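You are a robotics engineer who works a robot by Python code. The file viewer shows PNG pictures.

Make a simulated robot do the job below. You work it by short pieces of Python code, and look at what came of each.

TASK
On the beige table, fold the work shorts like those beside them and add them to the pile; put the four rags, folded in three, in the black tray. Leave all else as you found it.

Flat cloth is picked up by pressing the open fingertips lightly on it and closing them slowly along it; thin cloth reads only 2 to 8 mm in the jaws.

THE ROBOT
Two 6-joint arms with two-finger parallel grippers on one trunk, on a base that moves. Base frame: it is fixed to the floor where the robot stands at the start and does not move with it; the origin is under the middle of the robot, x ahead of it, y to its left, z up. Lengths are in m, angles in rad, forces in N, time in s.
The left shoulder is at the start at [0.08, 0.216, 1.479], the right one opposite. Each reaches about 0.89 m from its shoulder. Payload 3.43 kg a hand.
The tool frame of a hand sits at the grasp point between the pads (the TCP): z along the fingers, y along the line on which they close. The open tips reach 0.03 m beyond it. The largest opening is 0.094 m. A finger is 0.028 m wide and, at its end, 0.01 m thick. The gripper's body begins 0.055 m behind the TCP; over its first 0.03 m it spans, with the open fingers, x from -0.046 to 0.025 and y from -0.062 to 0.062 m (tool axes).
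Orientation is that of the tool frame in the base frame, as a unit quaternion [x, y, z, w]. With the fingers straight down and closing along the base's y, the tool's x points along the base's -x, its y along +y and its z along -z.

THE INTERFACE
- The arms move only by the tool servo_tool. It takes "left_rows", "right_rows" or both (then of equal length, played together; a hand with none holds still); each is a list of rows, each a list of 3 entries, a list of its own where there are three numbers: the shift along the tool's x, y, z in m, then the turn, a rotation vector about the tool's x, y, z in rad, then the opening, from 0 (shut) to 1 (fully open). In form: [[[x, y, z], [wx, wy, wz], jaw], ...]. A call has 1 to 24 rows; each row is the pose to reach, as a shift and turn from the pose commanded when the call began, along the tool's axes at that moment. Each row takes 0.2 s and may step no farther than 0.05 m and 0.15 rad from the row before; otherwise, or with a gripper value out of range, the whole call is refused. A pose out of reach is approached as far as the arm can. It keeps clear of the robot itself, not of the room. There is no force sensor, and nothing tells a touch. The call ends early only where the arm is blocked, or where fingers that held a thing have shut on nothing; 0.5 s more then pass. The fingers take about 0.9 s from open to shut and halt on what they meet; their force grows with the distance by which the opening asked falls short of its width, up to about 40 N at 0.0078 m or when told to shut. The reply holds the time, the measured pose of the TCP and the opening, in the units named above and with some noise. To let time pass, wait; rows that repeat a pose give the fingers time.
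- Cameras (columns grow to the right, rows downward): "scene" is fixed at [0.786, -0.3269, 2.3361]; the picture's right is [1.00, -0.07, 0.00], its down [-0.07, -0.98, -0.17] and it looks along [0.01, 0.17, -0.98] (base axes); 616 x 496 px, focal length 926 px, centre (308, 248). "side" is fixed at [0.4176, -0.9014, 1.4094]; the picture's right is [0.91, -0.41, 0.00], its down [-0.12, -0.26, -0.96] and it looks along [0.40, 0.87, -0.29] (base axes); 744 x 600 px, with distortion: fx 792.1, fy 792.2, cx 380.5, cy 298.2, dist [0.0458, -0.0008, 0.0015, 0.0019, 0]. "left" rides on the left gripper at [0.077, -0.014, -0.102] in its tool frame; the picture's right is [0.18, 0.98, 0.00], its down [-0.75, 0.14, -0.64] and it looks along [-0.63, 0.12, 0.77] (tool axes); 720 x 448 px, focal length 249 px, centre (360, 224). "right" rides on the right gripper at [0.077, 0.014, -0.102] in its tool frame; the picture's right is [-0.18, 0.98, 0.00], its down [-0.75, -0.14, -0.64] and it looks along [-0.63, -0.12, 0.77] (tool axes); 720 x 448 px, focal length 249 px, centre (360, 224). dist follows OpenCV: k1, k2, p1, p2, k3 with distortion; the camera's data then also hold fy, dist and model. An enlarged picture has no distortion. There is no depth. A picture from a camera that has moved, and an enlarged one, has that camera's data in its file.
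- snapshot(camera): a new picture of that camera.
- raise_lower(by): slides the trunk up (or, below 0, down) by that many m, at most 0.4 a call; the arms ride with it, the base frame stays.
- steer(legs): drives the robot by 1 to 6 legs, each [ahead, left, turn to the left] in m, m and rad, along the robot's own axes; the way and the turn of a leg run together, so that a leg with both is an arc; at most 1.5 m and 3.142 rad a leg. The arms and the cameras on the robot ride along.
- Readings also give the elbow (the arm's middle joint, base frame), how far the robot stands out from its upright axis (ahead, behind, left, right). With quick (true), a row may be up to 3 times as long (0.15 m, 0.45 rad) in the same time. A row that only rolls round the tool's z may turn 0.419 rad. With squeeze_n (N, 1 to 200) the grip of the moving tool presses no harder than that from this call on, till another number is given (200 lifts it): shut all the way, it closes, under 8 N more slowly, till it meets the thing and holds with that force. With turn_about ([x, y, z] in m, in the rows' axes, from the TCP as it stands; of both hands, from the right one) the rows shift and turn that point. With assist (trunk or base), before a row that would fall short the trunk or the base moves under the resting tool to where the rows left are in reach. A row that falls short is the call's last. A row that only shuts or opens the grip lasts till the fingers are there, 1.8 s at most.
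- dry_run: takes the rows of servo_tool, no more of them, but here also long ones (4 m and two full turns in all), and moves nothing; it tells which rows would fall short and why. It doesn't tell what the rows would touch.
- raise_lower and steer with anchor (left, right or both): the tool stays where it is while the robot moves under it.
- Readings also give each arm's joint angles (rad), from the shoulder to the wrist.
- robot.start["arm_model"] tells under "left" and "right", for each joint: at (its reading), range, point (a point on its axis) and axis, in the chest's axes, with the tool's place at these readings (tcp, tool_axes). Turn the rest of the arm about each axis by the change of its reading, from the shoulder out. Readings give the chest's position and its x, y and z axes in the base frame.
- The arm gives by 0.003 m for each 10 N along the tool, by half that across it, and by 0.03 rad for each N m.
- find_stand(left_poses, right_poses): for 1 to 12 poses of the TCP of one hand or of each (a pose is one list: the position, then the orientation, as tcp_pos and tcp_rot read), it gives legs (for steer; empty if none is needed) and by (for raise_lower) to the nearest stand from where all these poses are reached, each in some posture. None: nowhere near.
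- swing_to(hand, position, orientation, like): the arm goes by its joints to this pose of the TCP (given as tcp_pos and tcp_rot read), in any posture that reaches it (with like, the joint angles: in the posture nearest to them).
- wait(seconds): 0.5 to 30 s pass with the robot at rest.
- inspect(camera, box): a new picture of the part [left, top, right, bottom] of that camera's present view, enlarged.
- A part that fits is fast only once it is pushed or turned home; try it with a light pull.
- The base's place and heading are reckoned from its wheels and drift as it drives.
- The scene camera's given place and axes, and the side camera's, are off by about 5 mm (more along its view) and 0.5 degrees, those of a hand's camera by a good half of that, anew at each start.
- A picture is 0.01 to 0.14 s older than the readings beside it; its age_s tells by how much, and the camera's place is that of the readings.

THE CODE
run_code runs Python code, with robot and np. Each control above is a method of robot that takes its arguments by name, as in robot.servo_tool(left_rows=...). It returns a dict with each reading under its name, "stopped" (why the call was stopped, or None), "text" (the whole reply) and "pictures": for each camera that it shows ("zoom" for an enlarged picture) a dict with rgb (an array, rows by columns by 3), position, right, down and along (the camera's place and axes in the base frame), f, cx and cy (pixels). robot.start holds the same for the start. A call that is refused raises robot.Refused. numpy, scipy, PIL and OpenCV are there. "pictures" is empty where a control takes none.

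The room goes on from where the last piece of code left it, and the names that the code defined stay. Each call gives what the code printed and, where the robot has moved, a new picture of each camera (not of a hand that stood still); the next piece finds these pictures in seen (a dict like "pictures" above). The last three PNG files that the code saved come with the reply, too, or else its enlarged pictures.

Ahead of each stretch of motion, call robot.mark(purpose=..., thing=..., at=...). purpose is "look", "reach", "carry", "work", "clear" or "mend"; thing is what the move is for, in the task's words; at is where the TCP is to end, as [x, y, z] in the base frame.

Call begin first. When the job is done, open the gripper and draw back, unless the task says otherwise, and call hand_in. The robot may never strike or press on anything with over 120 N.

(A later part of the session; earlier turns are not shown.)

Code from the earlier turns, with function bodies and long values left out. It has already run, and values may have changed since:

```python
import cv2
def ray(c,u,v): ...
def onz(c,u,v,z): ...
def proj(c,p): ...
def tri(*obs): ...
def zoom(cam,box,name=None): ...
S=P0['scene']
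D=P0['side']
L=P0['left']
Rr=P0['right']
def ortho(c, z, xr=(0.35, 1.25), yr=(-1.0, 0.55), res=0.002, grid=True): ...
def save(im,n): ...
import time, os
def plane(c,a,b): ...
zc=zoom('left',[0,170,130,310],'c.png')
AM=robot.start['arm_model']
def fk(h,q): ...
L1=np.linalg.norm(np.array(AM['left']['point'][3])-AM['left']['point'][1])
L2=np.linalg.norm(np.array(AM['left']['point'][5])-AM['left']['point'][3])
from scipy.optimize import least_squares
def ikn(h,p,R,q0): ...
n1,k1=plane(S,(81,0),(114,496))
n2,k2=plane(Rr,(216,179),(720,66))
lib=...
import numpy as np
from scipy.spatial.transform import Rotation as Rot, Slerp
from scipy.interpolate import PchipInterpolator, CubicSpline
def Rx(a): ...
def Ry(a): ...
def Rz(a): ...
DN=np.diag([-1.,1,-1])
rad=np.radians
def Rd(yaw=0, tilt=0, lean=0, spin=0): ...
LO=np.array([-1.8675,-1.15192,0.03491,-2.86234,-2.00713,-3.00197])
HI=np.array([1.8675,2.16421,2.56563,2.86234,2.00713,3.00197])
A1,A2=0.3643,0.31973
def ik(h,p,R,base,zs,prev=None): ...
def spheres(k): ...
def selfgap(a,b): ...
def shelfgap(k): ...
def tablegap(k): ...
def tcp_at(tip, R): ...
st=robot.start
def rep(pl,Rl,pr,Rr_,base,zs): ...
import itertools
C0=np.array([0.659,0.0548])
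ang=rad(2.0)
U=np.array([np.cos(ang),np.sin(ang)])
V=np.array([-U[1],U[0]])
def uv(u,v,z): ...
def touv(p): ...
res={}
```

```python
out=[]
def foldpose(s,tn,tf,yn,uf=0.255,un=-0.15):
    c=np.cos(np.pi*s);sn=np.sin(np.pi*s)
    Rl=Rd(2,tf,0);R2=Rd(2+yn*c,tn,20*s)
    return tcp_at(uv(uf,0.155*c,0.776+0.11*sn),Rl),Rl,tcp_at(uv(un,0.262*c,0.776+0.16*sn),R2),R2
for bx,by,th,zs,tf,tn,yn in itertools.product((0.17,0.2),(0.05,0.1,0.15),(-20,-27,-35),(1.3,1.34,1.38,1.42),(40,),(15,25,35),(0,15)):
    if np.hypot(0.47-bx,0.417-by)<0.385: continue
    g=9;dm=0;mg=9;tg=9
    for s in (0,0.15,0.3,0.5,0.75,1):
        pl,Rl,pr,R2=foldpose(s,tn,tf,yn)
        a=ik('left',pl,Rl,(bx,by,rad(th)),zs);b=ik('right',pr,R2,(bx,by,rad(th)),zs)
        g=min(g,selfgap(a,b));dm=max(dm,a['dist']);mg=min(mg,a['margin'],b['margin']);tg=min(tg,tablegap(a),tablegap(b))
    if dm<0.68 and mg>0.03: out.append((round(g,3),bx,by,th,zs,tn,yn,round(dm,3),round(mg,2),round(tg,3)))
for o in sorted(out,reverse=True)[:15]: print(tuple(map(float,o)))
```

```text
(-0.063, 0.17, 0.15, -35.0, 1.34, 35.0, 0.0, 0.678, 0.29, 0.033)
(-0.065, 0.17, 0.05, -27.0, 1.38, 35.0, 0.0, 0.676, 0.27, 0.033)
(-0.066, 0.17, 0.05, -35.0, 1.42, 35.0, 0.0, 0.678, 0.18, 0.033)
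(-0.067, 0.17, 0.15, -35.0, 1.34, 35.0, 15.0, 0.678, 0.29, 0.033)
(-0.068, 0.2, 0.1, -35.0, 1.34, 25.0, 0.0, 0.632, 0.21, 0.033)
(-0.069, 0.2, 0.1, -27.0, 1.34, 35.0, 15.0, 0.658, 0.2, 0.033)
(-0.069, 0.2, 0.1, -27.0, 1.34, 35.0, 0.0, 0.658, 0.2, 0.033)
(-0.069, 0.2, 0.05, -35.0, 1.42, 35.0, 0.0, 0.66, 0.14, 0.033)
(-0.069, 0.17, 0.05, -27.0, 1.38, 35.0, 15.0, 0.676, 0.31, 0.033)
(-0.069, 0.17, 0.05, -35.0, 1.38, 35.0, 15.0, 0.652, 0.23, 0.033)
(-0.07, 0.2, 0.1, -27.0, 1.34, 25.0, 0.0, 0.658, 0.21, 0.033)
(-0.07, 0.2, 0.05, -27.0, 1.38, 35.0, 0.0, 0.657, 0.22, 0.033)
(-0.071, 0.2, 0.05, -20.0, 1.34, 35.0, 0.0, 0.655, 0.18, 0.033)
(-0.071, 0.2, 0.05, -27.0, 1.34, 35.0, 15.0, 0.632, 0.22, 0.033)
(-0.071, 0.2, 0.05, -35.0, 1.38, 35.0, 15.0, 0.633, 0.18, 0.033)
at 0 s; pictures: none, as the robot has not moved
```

```python
def rigid(base,cen,a):
    R2=Rz(a)[:2,:2];return np.r_[cen+R2@(np.array(base[:2])-cen),base[2]+a]
uf,un,vf,vn=0.245,-0.15,0.158,0.262
out=[]
for bx,by,th,zs,tf,tn in itertools.product((0.1,0.125,0.15),(0.25,0.3,0.35,0.4),(-15,-20,-25,-30,-35),(1.28,1.31,1.34,1.38),(42,),(15,25,35)):
    if np.hypot(0.47-bx,0.417-by)<0.36: continue
    g=9;dm=0;mg=9;tg=9;b0=(bx,by,rad(th))
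    cen=uv(0.845,0,0)[:2];b1=rigid(b0,cen,rad(18))
    for s,b in ((0,b0),(0.12,b0),(0.28,b0),(1,b1)):
        c=np.cos(np.pi*s);sn=np.sin(np.pi*s)
        Rl=Rd(2,tf,0);R2=Rd(2,tn,20*s)
        a=ik('left',tcp_at(uv(uf,vf*c,0.776+0.135*sn),Rl),Rl,b,zs);k=ik('right',tcp_at(uv(un,vn*c,0.776+0.2*sn),R2),R2,b,zs)
        g=min(g,selfgap(a,k));dm=max(dm,a['dist']);mg=min(mg,a['margin'],k['margin']);tg=min(tg,tablegap(a),tablegap(k))
    if dm<0.676 and mg>0.03: out.append((round(g,3),bx,by,th,zs,tn,round(dm,3),round(mg,2),round(tg,3),*np.round(b1,2)))
for o in sorted(out,reverse=True)[:20]: print(tuple(map(float,o)))
```

```text
(0.004, 0.125, 0.3, -35.0, 1.38, 35.0, 0.667, 0.51, 0.028, 0.13, -0.14, -0.3)
(-0.0, 0.15, 0.25, -20.0, 1.38, 35.0, 0.675, 0.38, 0.028, 0.17, -0.18, -0.03)
(-0.001, 0.125, 0.3, -25.0, 1.34, 35.0, 0.674, 0.33, 0.028, 0.13, -0.14, -0.12)
(-0.007, 0.1, 0.3, -30.0, 1.34, 35.0, 0.675, 0.44, 0.028, 0.1, -0.14, -0.21)
(-0.008, 0.15, 0.25, -25.0, 1.38, 35.0, 0.66, 0.42, 0.028, 0.17, -0.18, -0.12)
(-0.013, 0.15, 0.25, -15.0, 1.34, 35.0, 0.667, 0.25, 0.028, 0.17, -0.18, 0.05)
(-0.013, 0.125, 0.3, -20.0, 1.31, 35.0, 0.675, 0.22, 0.028, 0.13, -0.14, -0.03)
(-0.014, 0.125, 0.3, -30.0, 1.34, 35.0, 0.658, 0.38, 0.028, 0.13, -0.14, -0.21)
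(-0.015, 0.1, 0.35, -35.0, 1.31, 35.0, 0.667, 0.36, 0.028, 0.09, -0.1, -0.3)
(-0.016, 0.1, 0.3, -25.0, 1.31, 35.0, 0.675, 0.33, 0.028, 0.1, -0.14, -0.12)
(-0.017, 0.125, 0.3, -25.0, 1.34, 25.0, 0.674, 0.21, 0.028, 0.13, -0.14, -0.12)
(-0.017, 0.125, 0.25, -30.0, 1.38, 35.0, 0.661, 0.53, 0.028, 0.14, -0.18, -0.21)
(-0.018, 0.15, 0.25, -30.0, 1.38, 35.0, 0.645, 0.47, 0.028, 0.17, -0.18, -0.21)
(-0.018, 0.1, 0.3, -35.0, 1.34, 35.0, 0.66, 0.46, 0.028, 0.1, -0.14, -0.3)
(-0.02, 0.125, 0.3, -35.0, 1.38, 25.0, 0.667, 0.37, 0.028, 0.13, -0.14, -0.3)
(-0.02, 0.125, 0.25, -20.0, 1.34, 35.0, 0.668, 0.35, 0.028, 0.14, -0.18, -0.03)
(-0.021, 0.125, 0.3, -20.0, 1.31, 25.0, 0.675, 0.1, 0.028, 0.13, -0.14, -0.03)
(-0.022, 0.1, 0.35, -30.0, 1.28, 35.0, 0.669, 0.24, 0.028, 0.09, -0.1, -0.21)
(-0.023, 0.1, 0.35, -35.0, 1.31, 25.0, 0.667, 0.16, 0.028, 0.09, -0.1, -0.3)
(-0.024, 0.15, 0.25, -20.0, 1.34, 35.0, 0.651, 0.29, 0.028, 0.17, -0.18, -0.03)
at 0 s; pictures: none, as the robot has not moved
```

```python
def gapinfo(a,b):
    A=spheres(a);B=spheres(b);G=np.linalg.norm(A[:,None,:3]-B[None,:,:3],axis=2)-A[:,None,3]-B[None,:,3]
    i,j=np.unravel_index(G.argmin(),G.shape);return round(G.min(),3),i,j,A[i,:3],B[j,:3]
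for b0,zs in (((0.125,0.32,rad(-27)),1.34),((0.1,0.4,rad(-35)),1.32),((0.12,0.35,rad(-35)),1.35)):
  for tn,yn in ((35,0),(35,20),(45,20)):
    s_='';
    for s in (0,0.12,0.25):
        c=np.cos(np.pi*s);sn=np.sin(np.pi*s)
        Rl=Rd(2,42,0);R2=Rd(2+yn,tn,80*s)
        a=ik('left',tcp_at(uv(uf,vf*c,0.776+0.135*sn),Rl),Rl,b0,zs);k=ik('right',tcp_at(uv(un,vn*c,0.776+0.17*sn),R2),R2,b0,zs)
        s_+=' | %s d%.3f m%.2f t%.3f'%(gapinfo(a,k)[:3],a['dist'],k['margin'],tablegap(k))
    print(np.round(b0,2),tn,yn,s_.replace('np.float64','').replace('np.int64',''))
print(a['el'],a['wr'],k['el'],k['wr'])
```

```text
[ 0.12  0.32 -0.47] 35 0  | ((0.033), (5), (12)) d0.649 m0.74 t0.071 | ((0.019), (5), (14)) d0.626 m0.62 t0.125 | ((0.039), (5), (14)) d0.621 m0.41 t0.174
[ 0.12  0.32 -0.47] 35 20  | ((0.05), (5), (12)) d0.649 m0.82 t0.070 | ((0.029), (5), (14)) d0.626 m0.62 t0.122 | ((0.05), (6), (14)) d0.621 m0.48 t0.174
[ 0.12  0.32 -0.47] 45 20  | ((0.088), (5), (12)) d0.649 m0.81 t0.061 | ((0.044), (5), (14)) d0.626 m0.60 t0.106 | ((0.062), (5), (14)) d0.621 m0.44 t0.156
[ 0.1   0.4  -0.61] 35 0  | ((0.06), (5), (12)) d0.665 m0.83 t0.071 | ((0.042), (5), (14)) d0.646 m0.63 t0.125 | ((0.065), (5), (14)) d0.645 m0.50 t0.174
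[ 0.1   0.4  -0.61] 35 20  | ((0.078), (5), (12)) d0.665 m0.82 t0.070 | ((0.053), (5), (14)) d0.646 m0.63 t0.122 | ((0.073), (6), (14)) d0.645 m0.38 t0.174
[ 0.1   0.4  -0.61] 45 20  | ((0.115), (5), (14)) d0.665 m0.80 t0.061 | ((0.068), (5), (14)) d0.646 m0.63 t0.106 | ((0.088), (5), (14)) d0.645 m0.56 t0.156
[ 0.12  0.35 -0.61] 35 0  | ((0.041), (5), (12)) d0.647 m0.74 t0.071 | ((0.026), (5), (14)) d0.623 m0.69 t0.125 | ((0.046), (5), (14)) d0.617 m0.51 t0.174
[ 0.12  0.35 -0.61] 35 20  | ((0.057), (5), (12)) d0.647 m0.86 t0.070 | ((0.036), (5), (14)) d0.623 m0.71 t0.122 | ((0.057), (6), (14)) d0.617 m0.51 t0.174
[ 0.12  0.35 -0.61] 45 20  | ((0.096), (5), (13)) d0.647 m0.85 t0.061 | ((0.051), (5), (14)) d0.623 m0.69 t0.106 | ((0.069), (5), (14)) d0.617 m0.56 t0.156
[0.4914 0.3533 1.0616] [0.7532 0.1699 1.0555] [0.0698 0.1274 0.9858] [0.3803 0.1203 1.0617]
at 0 s; pictures: none, as the robot has not moved
```

```python
lib2='''
ST={}
CMD={}
def upd(r):
    for k,v in r.items():
        if k not in ('pictures','text'): ST[k]=v
    return r
def base(): return np.array(ST['robot x, y, heading'],float)
def zs_(): return ST['chest position'][2]
def meas(h): return np.array(ST[h+'_tcp_pos'],float),Rot.from_quat(ST[h+'_tcp_rot']).as_matrix()
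def resync(hs=('left','right')):
    for h in hs: CMD[h]=[*meas(h),CMD[h][2] if h in CMD else 1.0]
def show(r=None):
    s='t %.1f base %s zs %.3f'%(ST['t'],base(),zs_())
    for h in ('left','right'):
        p,R=meas(h);s+=' | %s %s err(mm) %s %.1fdeg w %.4f'%(h[0].upper(),p,np.round((p-CMD[h][0])*1000,1),np.degrees(Rot.from_matrix(R@CMD[h][1].T).magnitude()),ST[h+'_gripper_width'])
    if r is not None and r.get('stopped'): s+=' STOPPED: '+str(r['stopped'])
    print(s)
def leg_to(b1,b0=None):
    b0=base() if b0 is None else np.array(b0);th=b1[2]-b0[2]
    d=Rz(-b0[2]-th/2)[:2,:2]@(np.array(b1[:2])-b0[:2])
    if abs(th)>1e-4: d=d*(th/2)/np.sin(th/2)
    return [float(d[0]),float(d[1]),float(th)]
def drive(b1,**kw):
    b0=base();r=upd(robot.steer(legs=[leg_to(b1)],**kw));b=base()
    resync();show(r);return r
def trunk(by,**kw):
    r=upd(robot.raise_lower(by=float(by),**kw));resync();show(r);return r
'''
open('lib2.py','w').write(lib2);exec(lib2)
upd(robot.start);resync()
robot.mark(purpose='reach',thing='work shorts',at=[0.9,0.22,0.81])
r=drive((0.125,0.32,rad(-27)))
print(r['text'])
```

```text
t 2.5 base [ 0.1244  0.3181 -0.461 ] zs 1.479 | L [0.6749 0.1556 1.    ] err(mm) [0. 0. 0.] 0.0deg w 0.0939 | R [ 0.378  -0.065   0.9993] err(mm) [0. 0. 0.] 0.0deg w 0.0939
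t: 2.5
left_tcp_pos: [0.6749, 0.1556, 1.0]
left_tcp_rot: [0.23, 0.973, 0.001, 0.0]
left_gripper_width: 0.0939
left_joint angles: [-0.232, 0.424, 0.0, 1.393, 0.0, -1.815, 0.23]
left_elbow: [0.433, 0.361, 1.164]
right_tcp_pos: [0.378, -0.065, 0.9993]
right_tcp_rot: [0.229, 0.973, 0.002, 0.0]
right_gripper_width: 0.0939
right_joint angles: [0.042, -0.065, 0.0, 2.037, 0.0, -1.974, -0.045]
right_elbow: [0.111, 0.086, 1.115]
trunk travel left (down, up): [-0.81, 0.03]
robot x, y, heading: [0.1244, 0.3181, -0.461]
stands out: [0.61, 0.36, 0.37, 0.37]
chest position: [0.1226, 0.318, 1.4787]
chest axes: [[0.8941, -0.4479, 0.0004], [0.4479, 0.8941, 0.0025], [-0.0015, -0.0021, 1.0]]
at 2 s; pictures: scene, right, left, side
```

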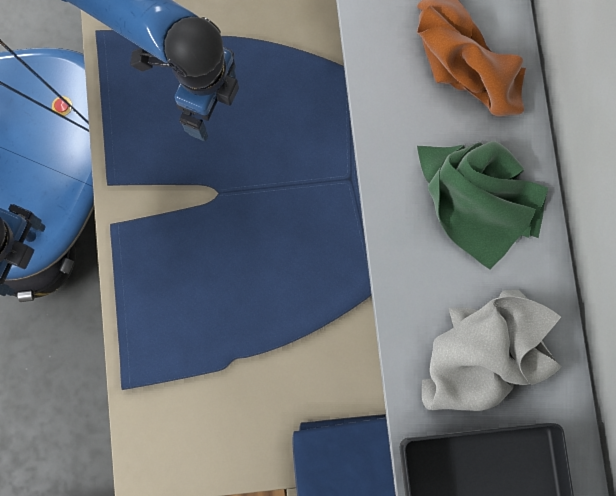

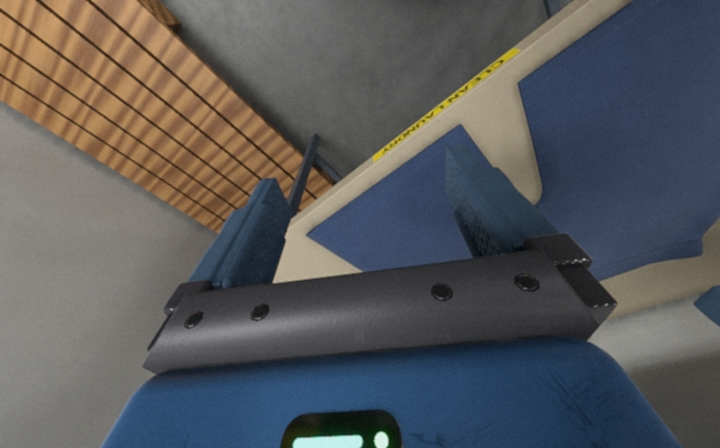

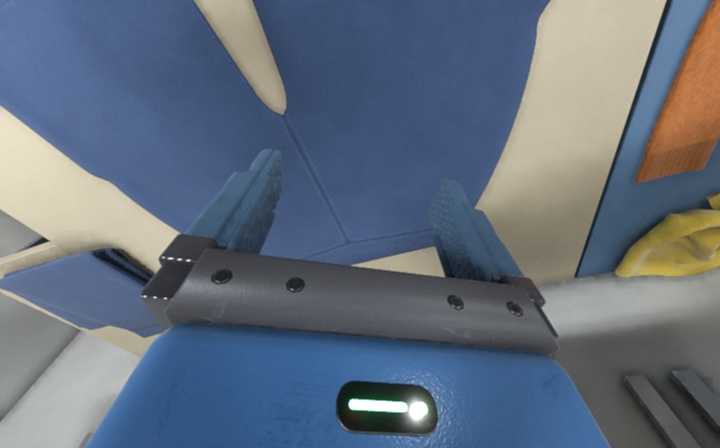

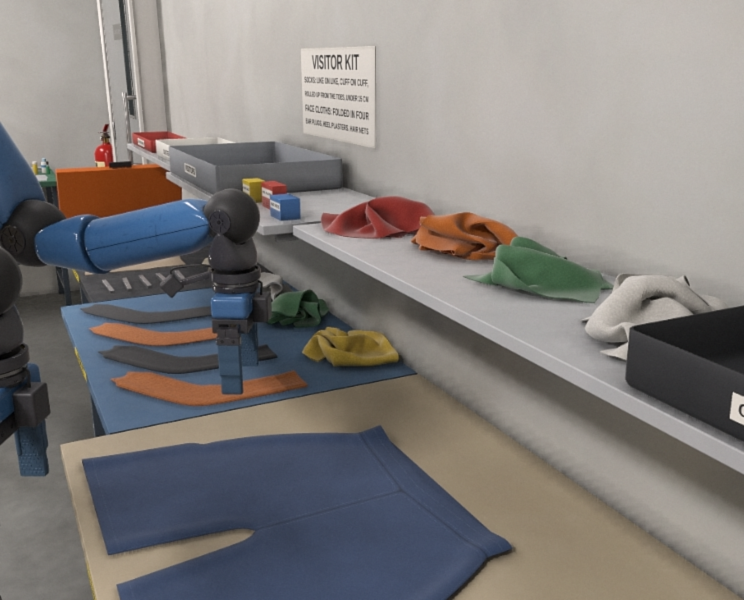

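```python
L2=seen['left'];R2c=seen['right'];S2=seen['scene'];D2=seen['side']
print('crotch L2',onz(L2,284,114,0.778),' L1',onz(L,316,165,0.778),'R2',onz(R2c,540,203,0.778))
print('hem inner R', onz(R2c,461,124,0.778),onz(Rr,563,123,0.778),'outer R',onz(R2c,307,234,0.778),onz(Rr,343,169,0.778))
print('seam/waist',onz(L2,349,242,0.778),onz(D,401,490,0.778),onz(S,351,179,0.778))
def to_robot(c,b):
    B=Rz(-b[2]);c=dict(c);c['position']=B@(c['position']-np.array([b[0],b[1],0]))
    for k in ('right','down','along'): c[k]=B@c[k]
    return c
Sb=to_robot(S2,base())
for a,b in ((((45,233),(0,213)),((88,124),(0,42))),(((45,233),(0,229)),((88,129),(0,82)))):
    n1,k1=plane(S,*a);n2,k2=plane(Sb,*b)
    print([np.linalg.solve(np.array([n1,n2,[0,0,1]]),[k1,k2,z]) for z in (0.2,0.3,0.5,0.77)])
za=zoom('left',[0,210,180,360],'a.png')
zb=zoom('side',[340,410,420,470],'b.png')
save(ortho(L2,0.805,xr=(0.6,1.2),yr=(-0.9,-0.1),res=0.001),'c.png')
```

```text
crotch L2 [0.6638 0.0616 0.778 ]  L1 [0.66  0.055 0.778] R2 [0.6689 0.0741 0.778 ]
hem inner R [0.4763 0.0223 0.778 ] [0.4714 0.0195 0.778 ] outer R [ 0.4928 -0.2671  0.778 ] [ 0.4832 -0.2692  0.778 ]
seam/waist [0.8959 0.0722 0.778 ] [0.8918 0.0675 0.778 ] [0.889  0.0631 0.778 ]
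[array([0.2599, 0.0975, 0.2   ]), array([0.2606, 0.0904, 0.3   ]), array([0.2619, 0.0762, 0.5   ]), array([0.2638, 0.057 , 0.77  ])]
[array([0.242 , 0.1227, 0.2   ]), array([0.2216, 0.1092, 0.3   ]), array([0.1808, 0.0822, 0.5   ]), array([0.1256, 0.0456, 0.77  ])]
at 2 s; pictures: a.png, b.png, c.png
```

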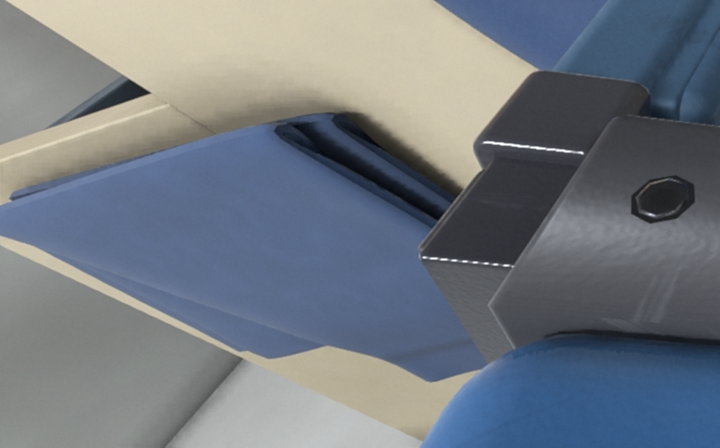

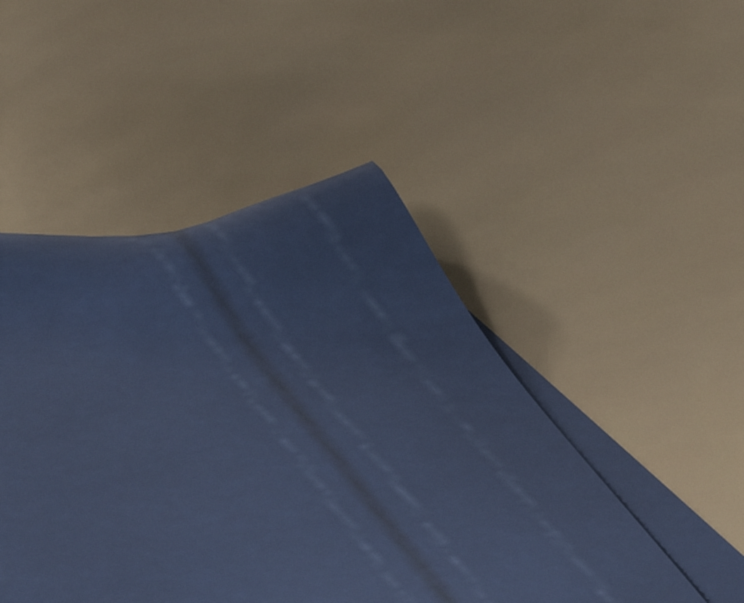

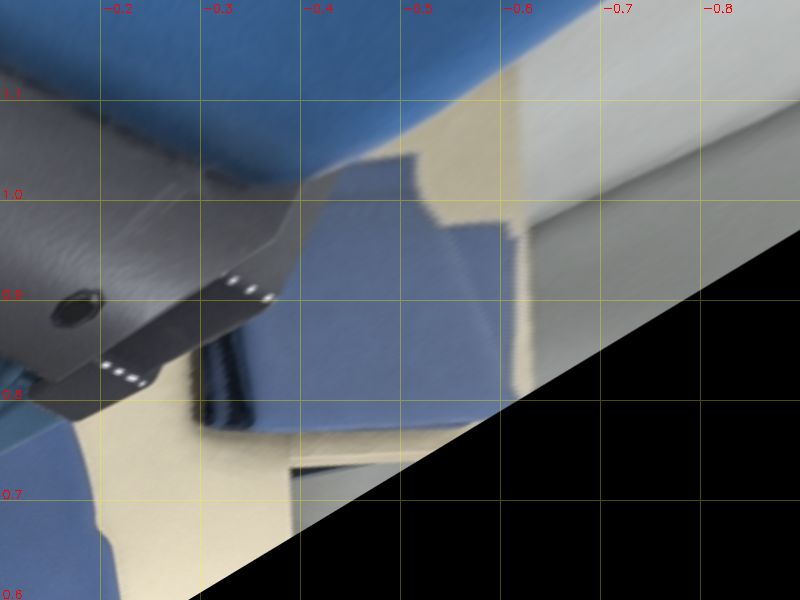

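```python
lib3='''
def wp(h,pts,ss=None,start=None):
    # pts: list of (p,R,jaw); None keeps the one before
    cur=CMD[h] if start is None else start
    L_=[[np.array(cur[0],float),cur[1],cur[2]]]
    for p,R,j in pts:
        L_.append([L_[-1][0] if p is None else np.array(p,float),L_[-1][1] if R is None else R,L_[-1][2] if j is None else j])
    if ss is None:
        d=[max(np.linalg.norm(b[0]-a[0]),0.3*Rot.from_matrix(b[1]@a[1].T).magnitude(),0.05*abs(b[2]-a[2]),1e-3) for a,b in zip(L_,L_[1:])]
        ss=np.cumsum(d)/sum(d)
    s=np.r_[0,ss]
    P=PchipInterpolator(s,np.array([a[0] for a in L_]));J=PchipInterpolator(s,[a[2] for a in L_])
    sl=Slerp(s,Rot.from_matrix(np.array([a[1] for a in L_])))
    def f(x):
        x=float(np.clip(x,0,s[-1]));return P(x),sl(x).as_matrix(),float(J(x))
    return f
def sample(fs,v=0.22,w=0.65,jr=0.9,ramp=0.5,minrows=2):
    S_=np.linspace(0,1,201);cost=np.zeros(200)
    for f in fs.values():
        X=[f(s) for s in S_]
        dp=np.linalg.norm(np.diff([x[0] for x in X],axis=0),axis=1)
        Rs=Rot.from_matrix(np.array([x[1] for x in X]));da=(Rs[1:]*Rs[:-1].inv()).magnitude()
        dj=np.abs(np.diff([x[2] for x in X]))
        cost=np.maximum(cost,np.maximum(np.maximum(dp/v,da/w),dj/jr))
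    C=np.r_[0,np.cumsum(cost+1e-7)];T=C[-1];ramp=min(ramp,T)
    n=max(minrows,int(np.ceil((T+ramp)/0.2)))
    tt=np.linspace(0,n*0.2,n*20+1);vel=np.minimum(1,np.minimum(tt+0.05,tt[-1]-tt+0.05)/max(ramp,1e-3))
    c=np.r_[0,np.cumsum((vel[1:]+vel[:-1])/2)];c=c/c[-1]*T
    ss=np.interp(c[20::20],C,S_);ss[-1]=1
    return {h:[f(s) for s in ss] for h,f in fs.items()}
def check(tr,b=None,z=None,verbose=True,other=None):
    b=base() if b is None else b;z=zs_() if z is None else z
    n=len(next(iter(tr.values())));o=dict(self=(9,0));prev={}
    def mn(k,v,i):
        if k not in o or v<o[k][0]: o[k]=(round(float(v),3),i)
    for i in range(n):
        K={}
        for h in ('left','right'):
            x=tr[h][i] if h in tr else (CMD[h] if other is None else other)
            K[h]=ik(h,x[0],x[1],b,z,prev.get(h))
            if h in tr:
                c=h[0].upper()
                if h in prev: mn(c+'-dq',-np.abs(K[h]['q']-prev[h]).max(),i)
                mn(c+'reach',0.684-K[h]['dist'],i);mn(c+'lim',K[h]['margin'],i);mn(c+'shelf',shelfgap(K[h]),i);mn(c+'table',tablegap(K[h]),i);mn(c+'sing',abs(K[h]['q'][4]),i)
            prev[h]=K[h]['q']
        mn('self',selfgap(K['left'],K['right']),i)
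    if verbose: print(n,'rows',o)
    return o
def rows_of(h,seq,org=None):
    p0,R0,_=CMD[h] if org is None else org
    return [[[float(a) for a in R0.T@(p-p0)],[float(a) for a in Rot.from_matrix(R0.T@R).as_rotvec()],float(np.clip(j,0,1))] for p,R,j in seq]
def dry(tr):
    n=len(next(iter(tr.values())));idx=np.unique(np.round(np.linspace(0,n-1,min(n,24))).astype(int))
    r=robot.dry_run(**{h+'_rows':rows_of(h,[s[i] for i in idx]) for h,s in tr.items()});print('DRY:',r['text'][:600]);return r
def run(tr,quiet=False,**kw):
    n=len(next(iter(tr.values())));k=int(np.ceil(n/24));cuts=np.round(np.linspace(0,n,k+1)).astype(int)
    for a,b in zip(cuts,cuts[1:]):
        r=upd(robot.servo_tool(**{h+'_rows':rows_of(h,s[a:b]) for h,s in tr.items()},**kw))
        for h,s in tr.items(): CMD[h]=list(s[b-1])
        bad=r.get('stopped') or max(np.linalg.norm(meas(h)[0]-CMD[h][0]) for h in tr)>0.012
        if bad:
            show(r);print(r['text'][:500]);resync(tr.keys());raise RuntimeError('move fell short')
    if not quiet: show(r)
    return r
def cat(*trs): return {h:sum([list(t[h]) for t in trs],[]) for h in trs[0]}
W=0.0939
'''
open('lib3.py','w').write(lib3);exec(lib3)
OFF=np.array([0.005,0.006,0])
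RL=Rd(2,42,0);RN=Rd(2+10,42,0)
w0=0.056
pl=tcp_at(uv(0.25,0.208-0.024,0.83)+OFF,RL);pn=tcp_at(uv(-0.155,0.316-0.024,0.82)+OFF,RN)
dz=1.34-zs_()
sl=[CMD['left'][0]+[0,0,dz],CMD['left'][1],1];sr=[CMD['right'][0]+[0,0,dz],CMD['right'][1],1]
tr=sample(dict(left=wp('left',[(pl,RL,w0/W),(None,None,None)],ss=[0.7,1],start=sl),right=wp('right',[((sr[0]+pn)/2+[0.01,0,0],Rd(0,30),0.8),(pn,RN,w0/W)],start=sr)))
check(tr,z=1.34);print(pl,pn)
```

```text
13 rows {'self': (0.022, 12), 'Lreach': (0.069, 7), 'Llim': (0.212, 0), 'Lshelf': (0.065, 5), 'Ltable': (0.082, 8), 'Lsing': (0.978, 8), 'Rreach': (0.205, 12), 'Rlim': (0.057, 0), 'Rshelf': (0.418, 12), 'Rtable': (0.098, 12), 'Rsing': (1.137, 12), 'L-dq': (-0.129, 8), 'R-dq': (-0.139, 5)}
[0.8978 0.2531 0.8617] [0.4894 0.3452 0.8517]
at 2 s; pictures: none, as the robot has not moved
```

```python
robot.mark(purpose='reach',thing='work shorts',at=[float(a) for a in pl])
trunk(1.34-zs_())
sr=CMD['right']
tr=sample(dict(left=wp('left',[(pl,RL,w0/W),(None,None,None)],ss=[0.7,1]),right=wp('right',[((sr[0]+pn)/2+[0.01,0,0],Rd(0,30),0.8),(pn,RN,w0/W)])))
check(tr);d=dry(tr)
```

```text
t 4.8 base [ 0.1253  0.321  -0.47  ] zs 1.340 | L [0.6772 0.1582 0.8615] err(mm) [0. 0. 0.] 0.0deg w 0.0939 | R [ 0.3799 -0.062   0.8619] err(mm) [0. 0. 0.] 0.0deg w 0.0939
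13 rows {'self': (0.023, 12), 'Lreach': (0.07, 7), 'Llim': (0.212, 0), 'Lshelf': (0.065, 5), 'Ltable': (0.082, 8), 'Lsing': (0.983, 12), 'Rreach': (0.205, 12), 'Rlim': (0.055, 0), 'Rshelf': (0.418, 12), 'Rtable': (0.098, 12), 'Rsing': (1.133, 12), 'L-dq': (-0.13, 8), 'R-dq': (-0.135, 5)}
DRY: right hand would fall short: row 11, 12, 13 (row 11: the arm would meet the robot's body; short by 0.026 m and 0.035 rad; no clear posture reaches the last pose from here; it does with the base 0.0 m ahead and 0.1 to the left; it does with the tool turned by [0.384, 0.087, 0.349] rad about the base axes; with assist the robot looks for a place from which the rows are in reach)
at 5 s; pictures: scene, right, left, side
```

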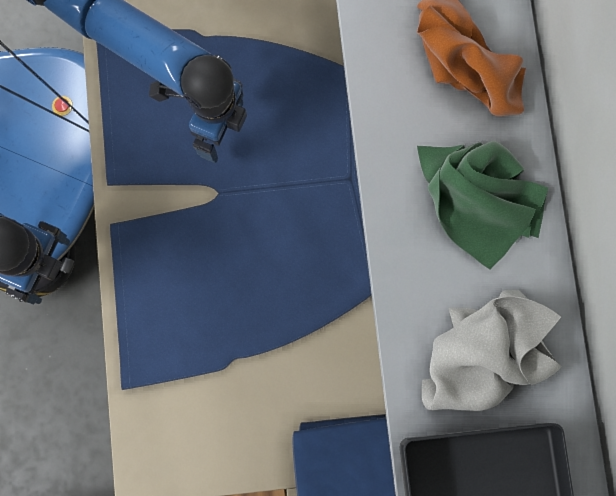

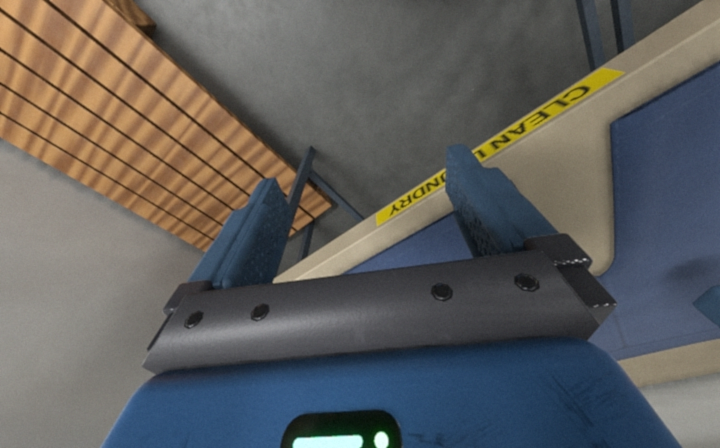

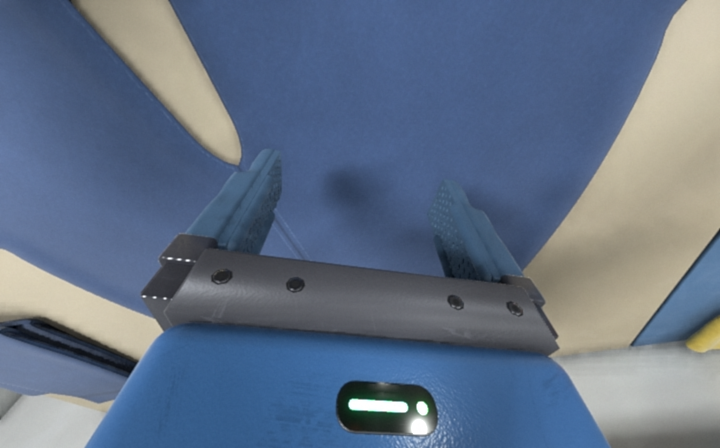

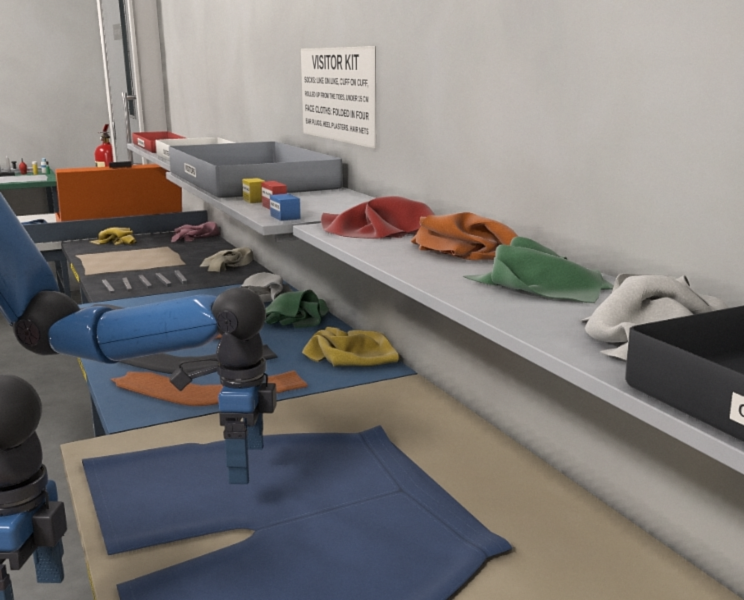

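```python
def tryposes(d,n=10):
    tr={h:[wp(h,p)(s) for s in np.linspace(0,1,n+1)[1:]] for h,p in d.items()}
    r=robot.dry_run(**{h+'_rows':rows_of(h,s) for h,s in tr.items()});return r
t0=time.time()
for yn,tn in ((10,42),(10,30),(10,20),(25,42),(25,30),(40,40),(0,20)):
    RN=Rd(2+yn,tn,0);pn=tcp_at(uv(-0.155,0.316-0.024,0.82)+OFF,RN);pn2=pn-[0,0,0.045]
    r=tryposes(dict(left=[(pl,RL,0.6),(None,None,None)],right=[(pn,RN,0.6),(pn2,RN,0.6)]))
    r2=tryposes(dict(right=[(pn,RN,0.6),(pn2,RN,0.6)]))
    k=ik('right',pn2,RN,base(),zs_());B=Rz(-base()[2]);o=np.r_[base()[:2],0]
    print(yn,tn,'el',B@(k['el']-o),'wr',B@(k['wr']-o),'\n   both:',r['text'][:150],'\n   right only:',r2['text'][:150])
print(time.time()-t0,{k:v for k,v in r.items() if k!='text'})
```

```text
10 42 el [ 0.0877 -0.1958  0.9764] wr [0.207  0.1003 0.959 ] 
   both: right hand would fall short: row 6, 7, 8, 9, 10 (row 6: the arm would meet the robot's body; short by 0.012 m and 0.035 rad; no clear posture reaches  
   right only: right hand would fall short: row 6, 7, 8, 9, 10 (row 6: the arm would meet the robot's body; short by 0.019 m and 0.052 rad; no clear posture reaches 
10 30 el [ 0.1041 -0.1634  0.9804] wr [0.2392 0.1264 0.9855] 
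   both: right hand would fall short: row 6, 7, 8, 9, 10 (row 6: the arm would meet the robot's body; short by 0.018 m and 0.052 rad; no clear posture reaches  
   right only: right hand would fall short: row 6, 7, 8, 9, 10 (row 6: the arm would meet the other arm; short by 0.041 m and 0.105 rad; no clear posture reaches the
10 20 el [ 0.1222 -0.1335  0.9878] wr [0.2689 0.1503 1.0006] 
   both: right hand would fall short: row 7, 8, 9, 10 (row 7: the arm would meet the robot's body; short by 0.031 m and 0.087 rad; no clear posture reaches the 
   right only: right hand would fall short: row 5, 6, 7, 8, 9, 10 (row 5: the arm would meet the other arm; short by 0.015 m and 0.017 rad; no clear posture reaches 
25 42 el [ 0.084  -0.2076  0.9759] wr [0.2348 0.0739 0.959 ] 
   both: right hand would fall short: row 7, 8, 9, 10 (row 7: the arm would meet the robot's body; short by 0.007 m and 0.035 rad; no clear posture reaches the 
   right only: right hand would fall short: row 7, 8, 9, 10 (row 7: the arm would meet the other arm; short by 0.03 m and 0.14 rad; no clear posture reaches the last
25 30 el [ 0.1039 -0.1721  0.9792] wr [0.2592 0.1074 0.9855] 
   both: right hand would fall short: row 7, 8, 9, 10 (row 7: the arm would meet the robot's body; short by 0.026 m and 0.105 rad; no clear posture reaches the 
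   right only: right hand would fall short: row 6, 7, 8, 9, 10 (row 6: the arm would meet the other arm; short by 0.03 m and 0.087 rad; no clear posture reaches the 
40 40 el [ 0.0895 -0.2015  0.9762] wr [0.2708 0.0616 0.964 ] 
   both: every row is in reach 
   right only: right hand would fall short: row 7, 8, 9 (row 7: the arm would meet the other arm; short by 0.017 m and 0.087 rad; another posture of the arm reaches 
0 20 el [ 0.1227 -0.1273  0.9893] wr [0.2624 0.1601 1.0006] 
   both: right hand would fall short: row 6, 7, 8, 9, 10 (row 6: the arm would meet the robot's body; short by 0.01 m and 0.017 rad; no clear posture reaches t 
   right only: right hand would fall short: row 5, 6, 7, 8, 9, 10 (row 5: the arm would meet the other arm; short by 0.02 m and 0.035 rad; no clear posture reaches t
2.749361991882324 {'stopped': None, 'right hand would fall short': "row 6, 7, 8, 9, 10 (row 6: the arm would meet the robot's body; short by 0.01 m and 0.017 rad; no clear posture reaches the last pose from here; it does with the base 0.0 m ahead and 0.1 to the left; it does with the tool turned by [0.489, 0.017, 0.175] rad about the base axes; with assist the robot looks for a place from which the rows are in reach)", 'pictures': {}}
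at 5 s; pictures: scene, side
```

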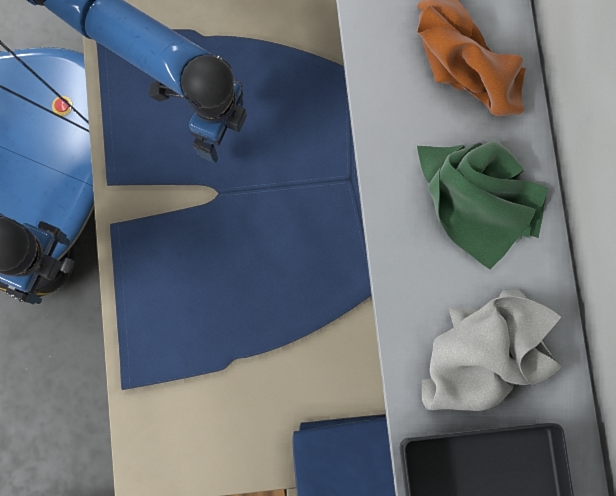

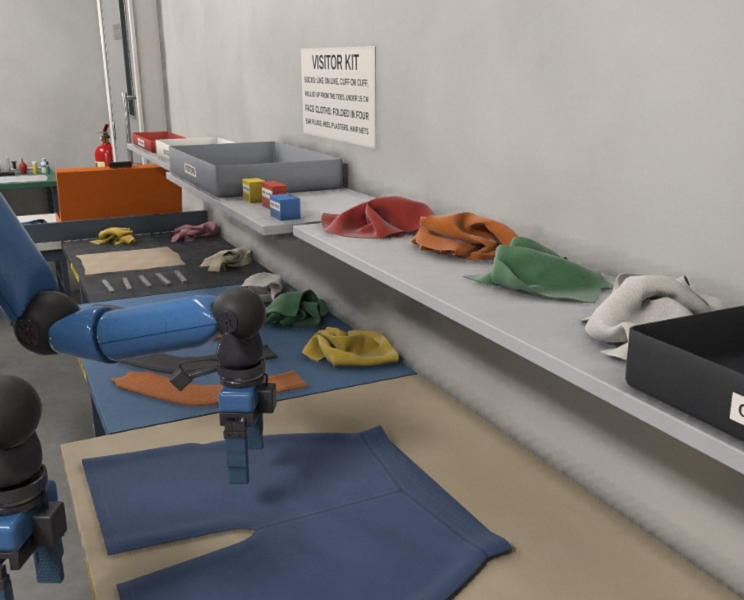

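```python
RN=Rd(2+41,39,0)
nd=np.array([-np.sin(rad(41)),np.cos(rad(41))])
cn=np.array([-0.190,0.320])-nd*(0.008+w0/2)
pn=tcp_at(uv(*cn,0.82)+OFF,RN)
sr=CMD['right']
tr=sample(dict(left=wp('left',[(pl,RL,w0/W),(None,None,None)],ss=[0.7,1]),right=wp('right',[((sr[0]+pn)/2+[0.02,0,0],Rd(15,28),0.8),(pn,RN,w0/W)])))
check(tr);d=dry(tr)
if 'every row' in d['text']:
    t0=time.time();run(tr);print(time.time()-t0)
```

```text
14 rows {'self': (0.035, 13), 'Lreach': (0.07, 8), 'Llim': (0.212, 0), 'Lshelf': (0.064, 6), 'Ltable': (0.082, 9), 'Lsing': (0.983, 13), 'Rreach': (0.218, 13), 'Rlim': (0.051, 0), 'Rshelf': (0.398, 13), 'Rtable': (0.095, 13), 'Rsing': (1.136, 13), 'L-dq': (-0.114, 8), 'R-dq': (-0.098, 8)}
DRY: every row is in reach
t 8.6 base [ 0.1253  0.321  -0.47  ] zs 1.340 | L [0.8967 0.2522 0.8614] err(mm) [-1.1 -0.9 -0.3] 0.3deg w 0.0579 | R [0.4805 0.3408 0.8511] err(mm) [-1.1 -1.4 -1. ] 0.3deg w 0.0570
2.374375343322754
at 9 s; pictures: scene, right, left, side
```

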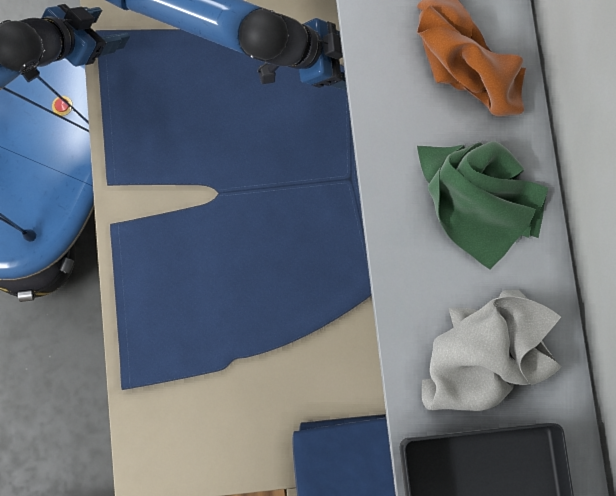

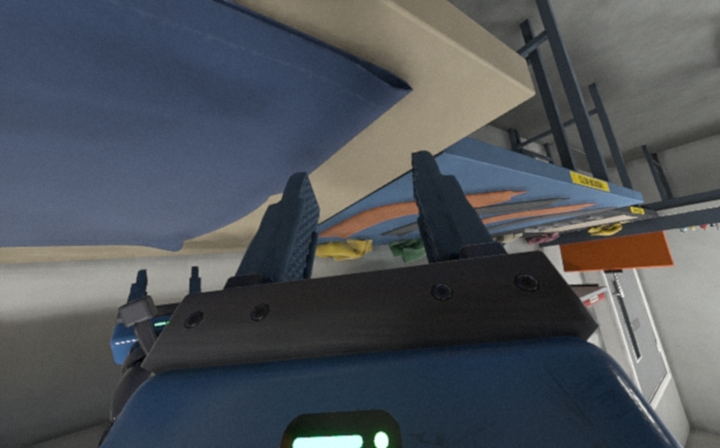

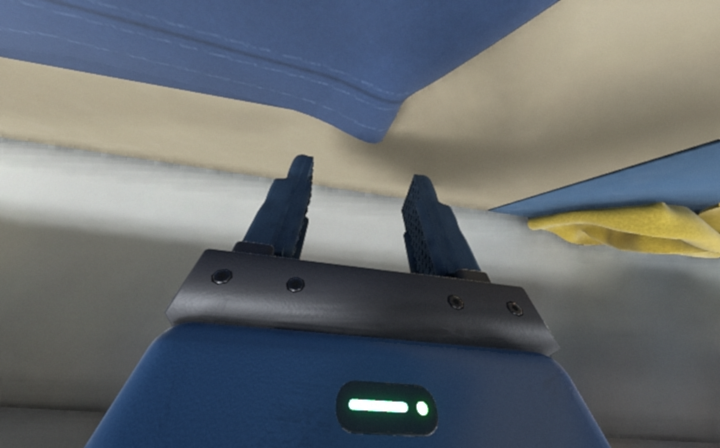

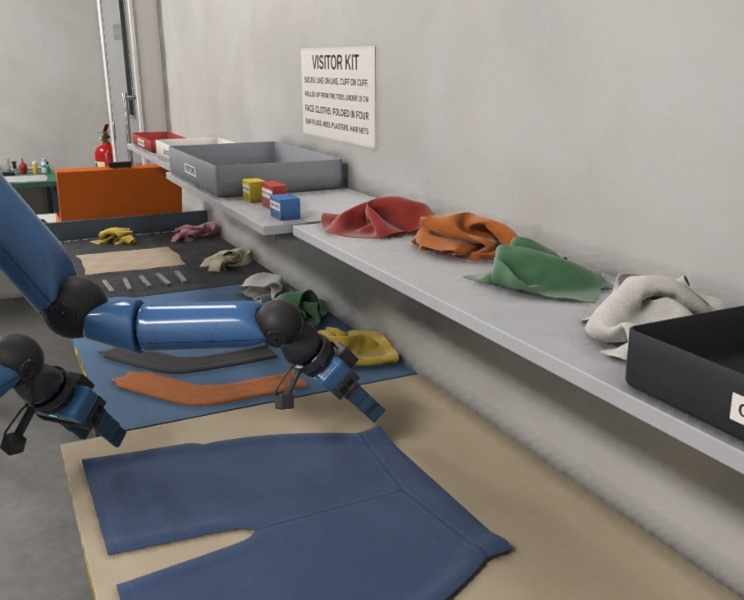

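```python
L3=seen['left'];R3=seen['right'];D3=seen['side']
def shifted(c,off):
    c=dict(c);c['position']=np.array(c['position'])+off;return c
za=zoom('right',[340,40,560,180],'a.png');zb=zoom('left',[280,60,480,200],'b.png')
print('hem corner',tri((R3,411,89),(shifted(L,OFF),629,42)),tri((R3,411,89),(shifted(S,OFF),96,30)))
print('table corner',tri((R3,533,93),(shifted(D,OFF),61,445)),tri((R3,533,93),(shifted(L,OFF),716,26)))
print('band notch',tri((L3,402,102),(shifted(D,OFF),359,432)),'band corner',tri((L3,378,142),(shifted(D,OFF),380,426)))
def overlay(c,pts,name=None,col=(255,0,0)):
    im=c['rgb'].copy()
    for p in pts:
        u,v=proj(c,p);cv2.circle(im,(int(round(u)),int(round(v))),3,col,-1)
    if name: save(im,name)
    return im
def tips(p,R,w): return [p+R@np.array([0.014,s*w/2,0.03]) for s in (-1,1)]
for h in ('left','right'):
    p,R=meas(h);print(h,tips(p,R,w0),[proj(seen[h],t) for t in tips(p,R,w0)])
```

```text
hem corner (array([0.4629, 0.3774, 0.7753]), [0.0005, 0.0005]) (array([0.4619, 0.3757, 0.777 ]), [0.0006, 0.0006])
table corner (array([0.4353, 0.4957, 0.7553]), [0.0005, 0.0005]) (array([0.431 , 0.4675, 0.7668]), [0.0039, 0.0039])
band notch (array([0.9112, 0.2717, 0.783 ]), [0.0003, 0.0003]) band corner (array([0.9496, 0.2664, 0.7909]), [0.0019, 0.0019])
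left [array([0.9073, 0.2247, 0.8296]), array([0.9053, 0.2806, 0.8298])] [array([316.2472, 154.6144]), array([412.4142, 171.2718])]
right [array([0.5056, 0.3259, 0.819 ]), array([0.4673, 0.3667, 0.819 ])] [array([308.114 , 171.0344]), array([403.5919, 154.4379])]
at 9 s; pictures: a.png, b.png
```

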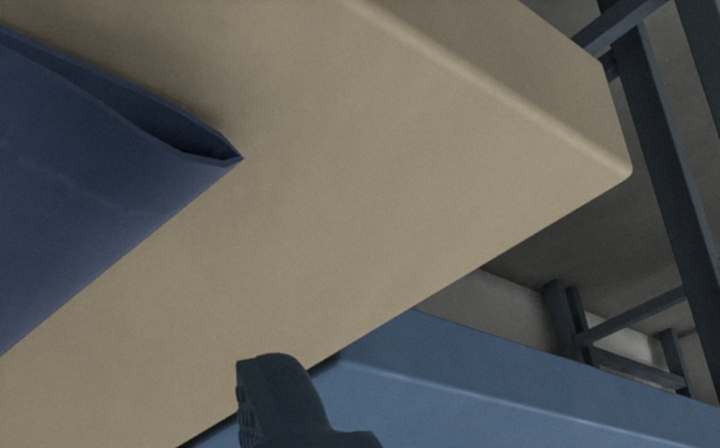

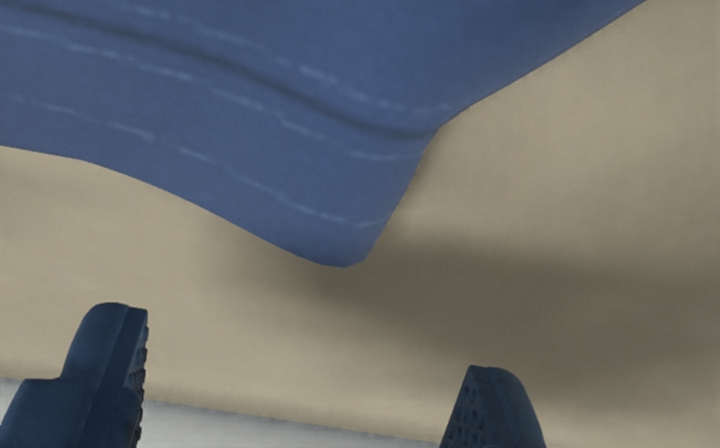

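```python
def tipz(h):
    p,R=meas(h);return p[2]+0.03*R[2,2]-0.014*abs(R[2,0])
gl=tcp_at((0.911,0.2505,0.776),RL);gn=tcp_at((0.4875,0.350,0.776),RN)
tr=sample(dict(left=wp('left',[(gl,None,None)]),right=wp('right',[(gn,None,None)])),v=0.09)
run(tr);print(tipz('left'),tipz('right'))
for z in (0.773,0.770):
    tr=sample({h:wp(h,[(CMD[h][0]-[0,0,0.003],None,None)]) for h in ('left','right')},v=0.05)
    run(tr);print(z,tipz('left'),tipz('right'))
    if min(meas(h)[0][2]-CMD[h][0][2] for h in CMD)>0.001: break
```

```text
t 10.7 base [ 0.1252  0.3211 -0.47  ] zs 1.340 | L [0.9006 0.2486 0.8139] err(mm) [-0.7 -1.6  6.2] 0.6deg w 0.0576 | R [0.4809 0.344  0.8135] err(mm) [-0.7 -0.5  5.4] 0.8deg w 0.0561
0.7823149175850823 0.7814753895718457
t 11.5 base [ 0.1253  0.3211 -0.47  ] zs 1.340 | L [0.9003 0.2486 0.8137] err(mm) [-1.  -1.6  9. ] 1.0deg w 0.0576 | R [0.4807 0.344  0.8134] err(mm) [-0.9 -0.5  8.3] 0.9deg w 0.0561
0.773 0.78217839008508 0.7813902637395845
at 11 s; pictures: scene, right, left, side
```

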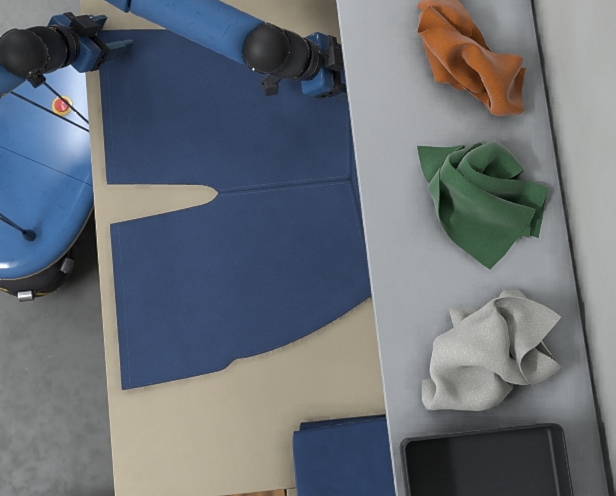

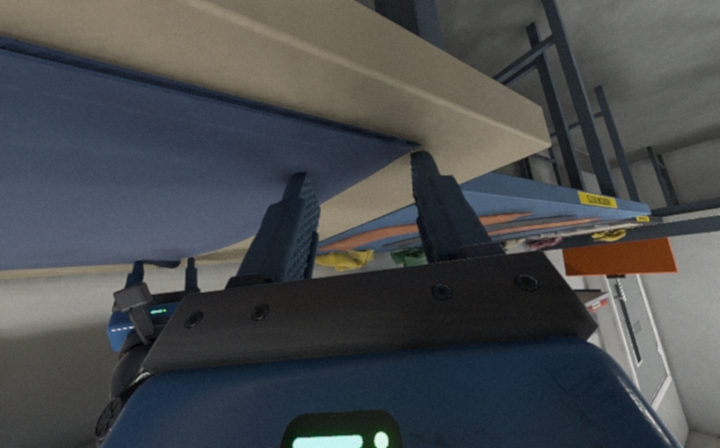

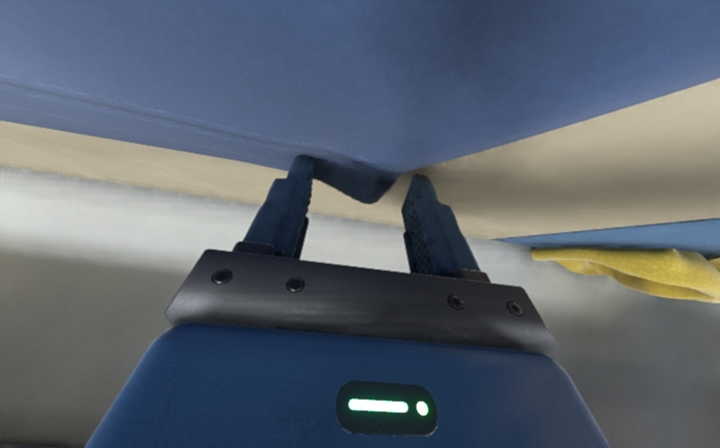

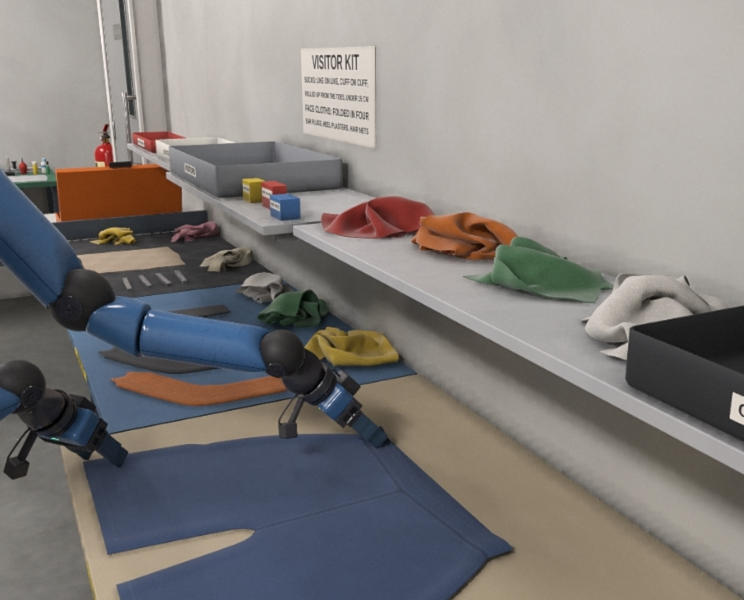

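```python
def pinch_seq(h,keep,n=9,dz=0.0,extra=3):
    # keep: -1 keeps the finger on tool -y still, +1 the one on tool +y, 0 closes evenly
    p,R,j=CMD[h];out=[]
    for i in range(1,n+extra+1):
        s=min(1,i/n);s2=np.clip((i-1)/n,0,1)
        out.append((p+np.array([0,0,dz])+R[:,1]*keep*(j*W-0.008)/2*s2,R,j*(1-s)))
    return out
robot.mark(purpose='reach',thing='work shorts',at=[float(a) for a in CMD['left'][0]])
tr=dict(left=pinch_seq('left',-1,dz=0.0065),right=pinch_seq('right',-1,dz=0.006))
run(tr)
za=zoom('right',[260,100,480,240],'a.png');zb=zoom('left',[260,100,480,240],'b.png')
```

```text
t 13.9 base [ 0.1253  0.3211 -0.47  ] zs 1.340 | L [0.9004 0.2253 0.8145] err(mm) [-1.8 -0.9  3.3] 0.4deg w 0.0063 | R [0.4973 0.3265 0.8139] err(mm) [-0.7 -0.5  2.8] 0.4deg w 0.0057
at 14 s; pictures: scene, right, left, side, a.png, b.png
```

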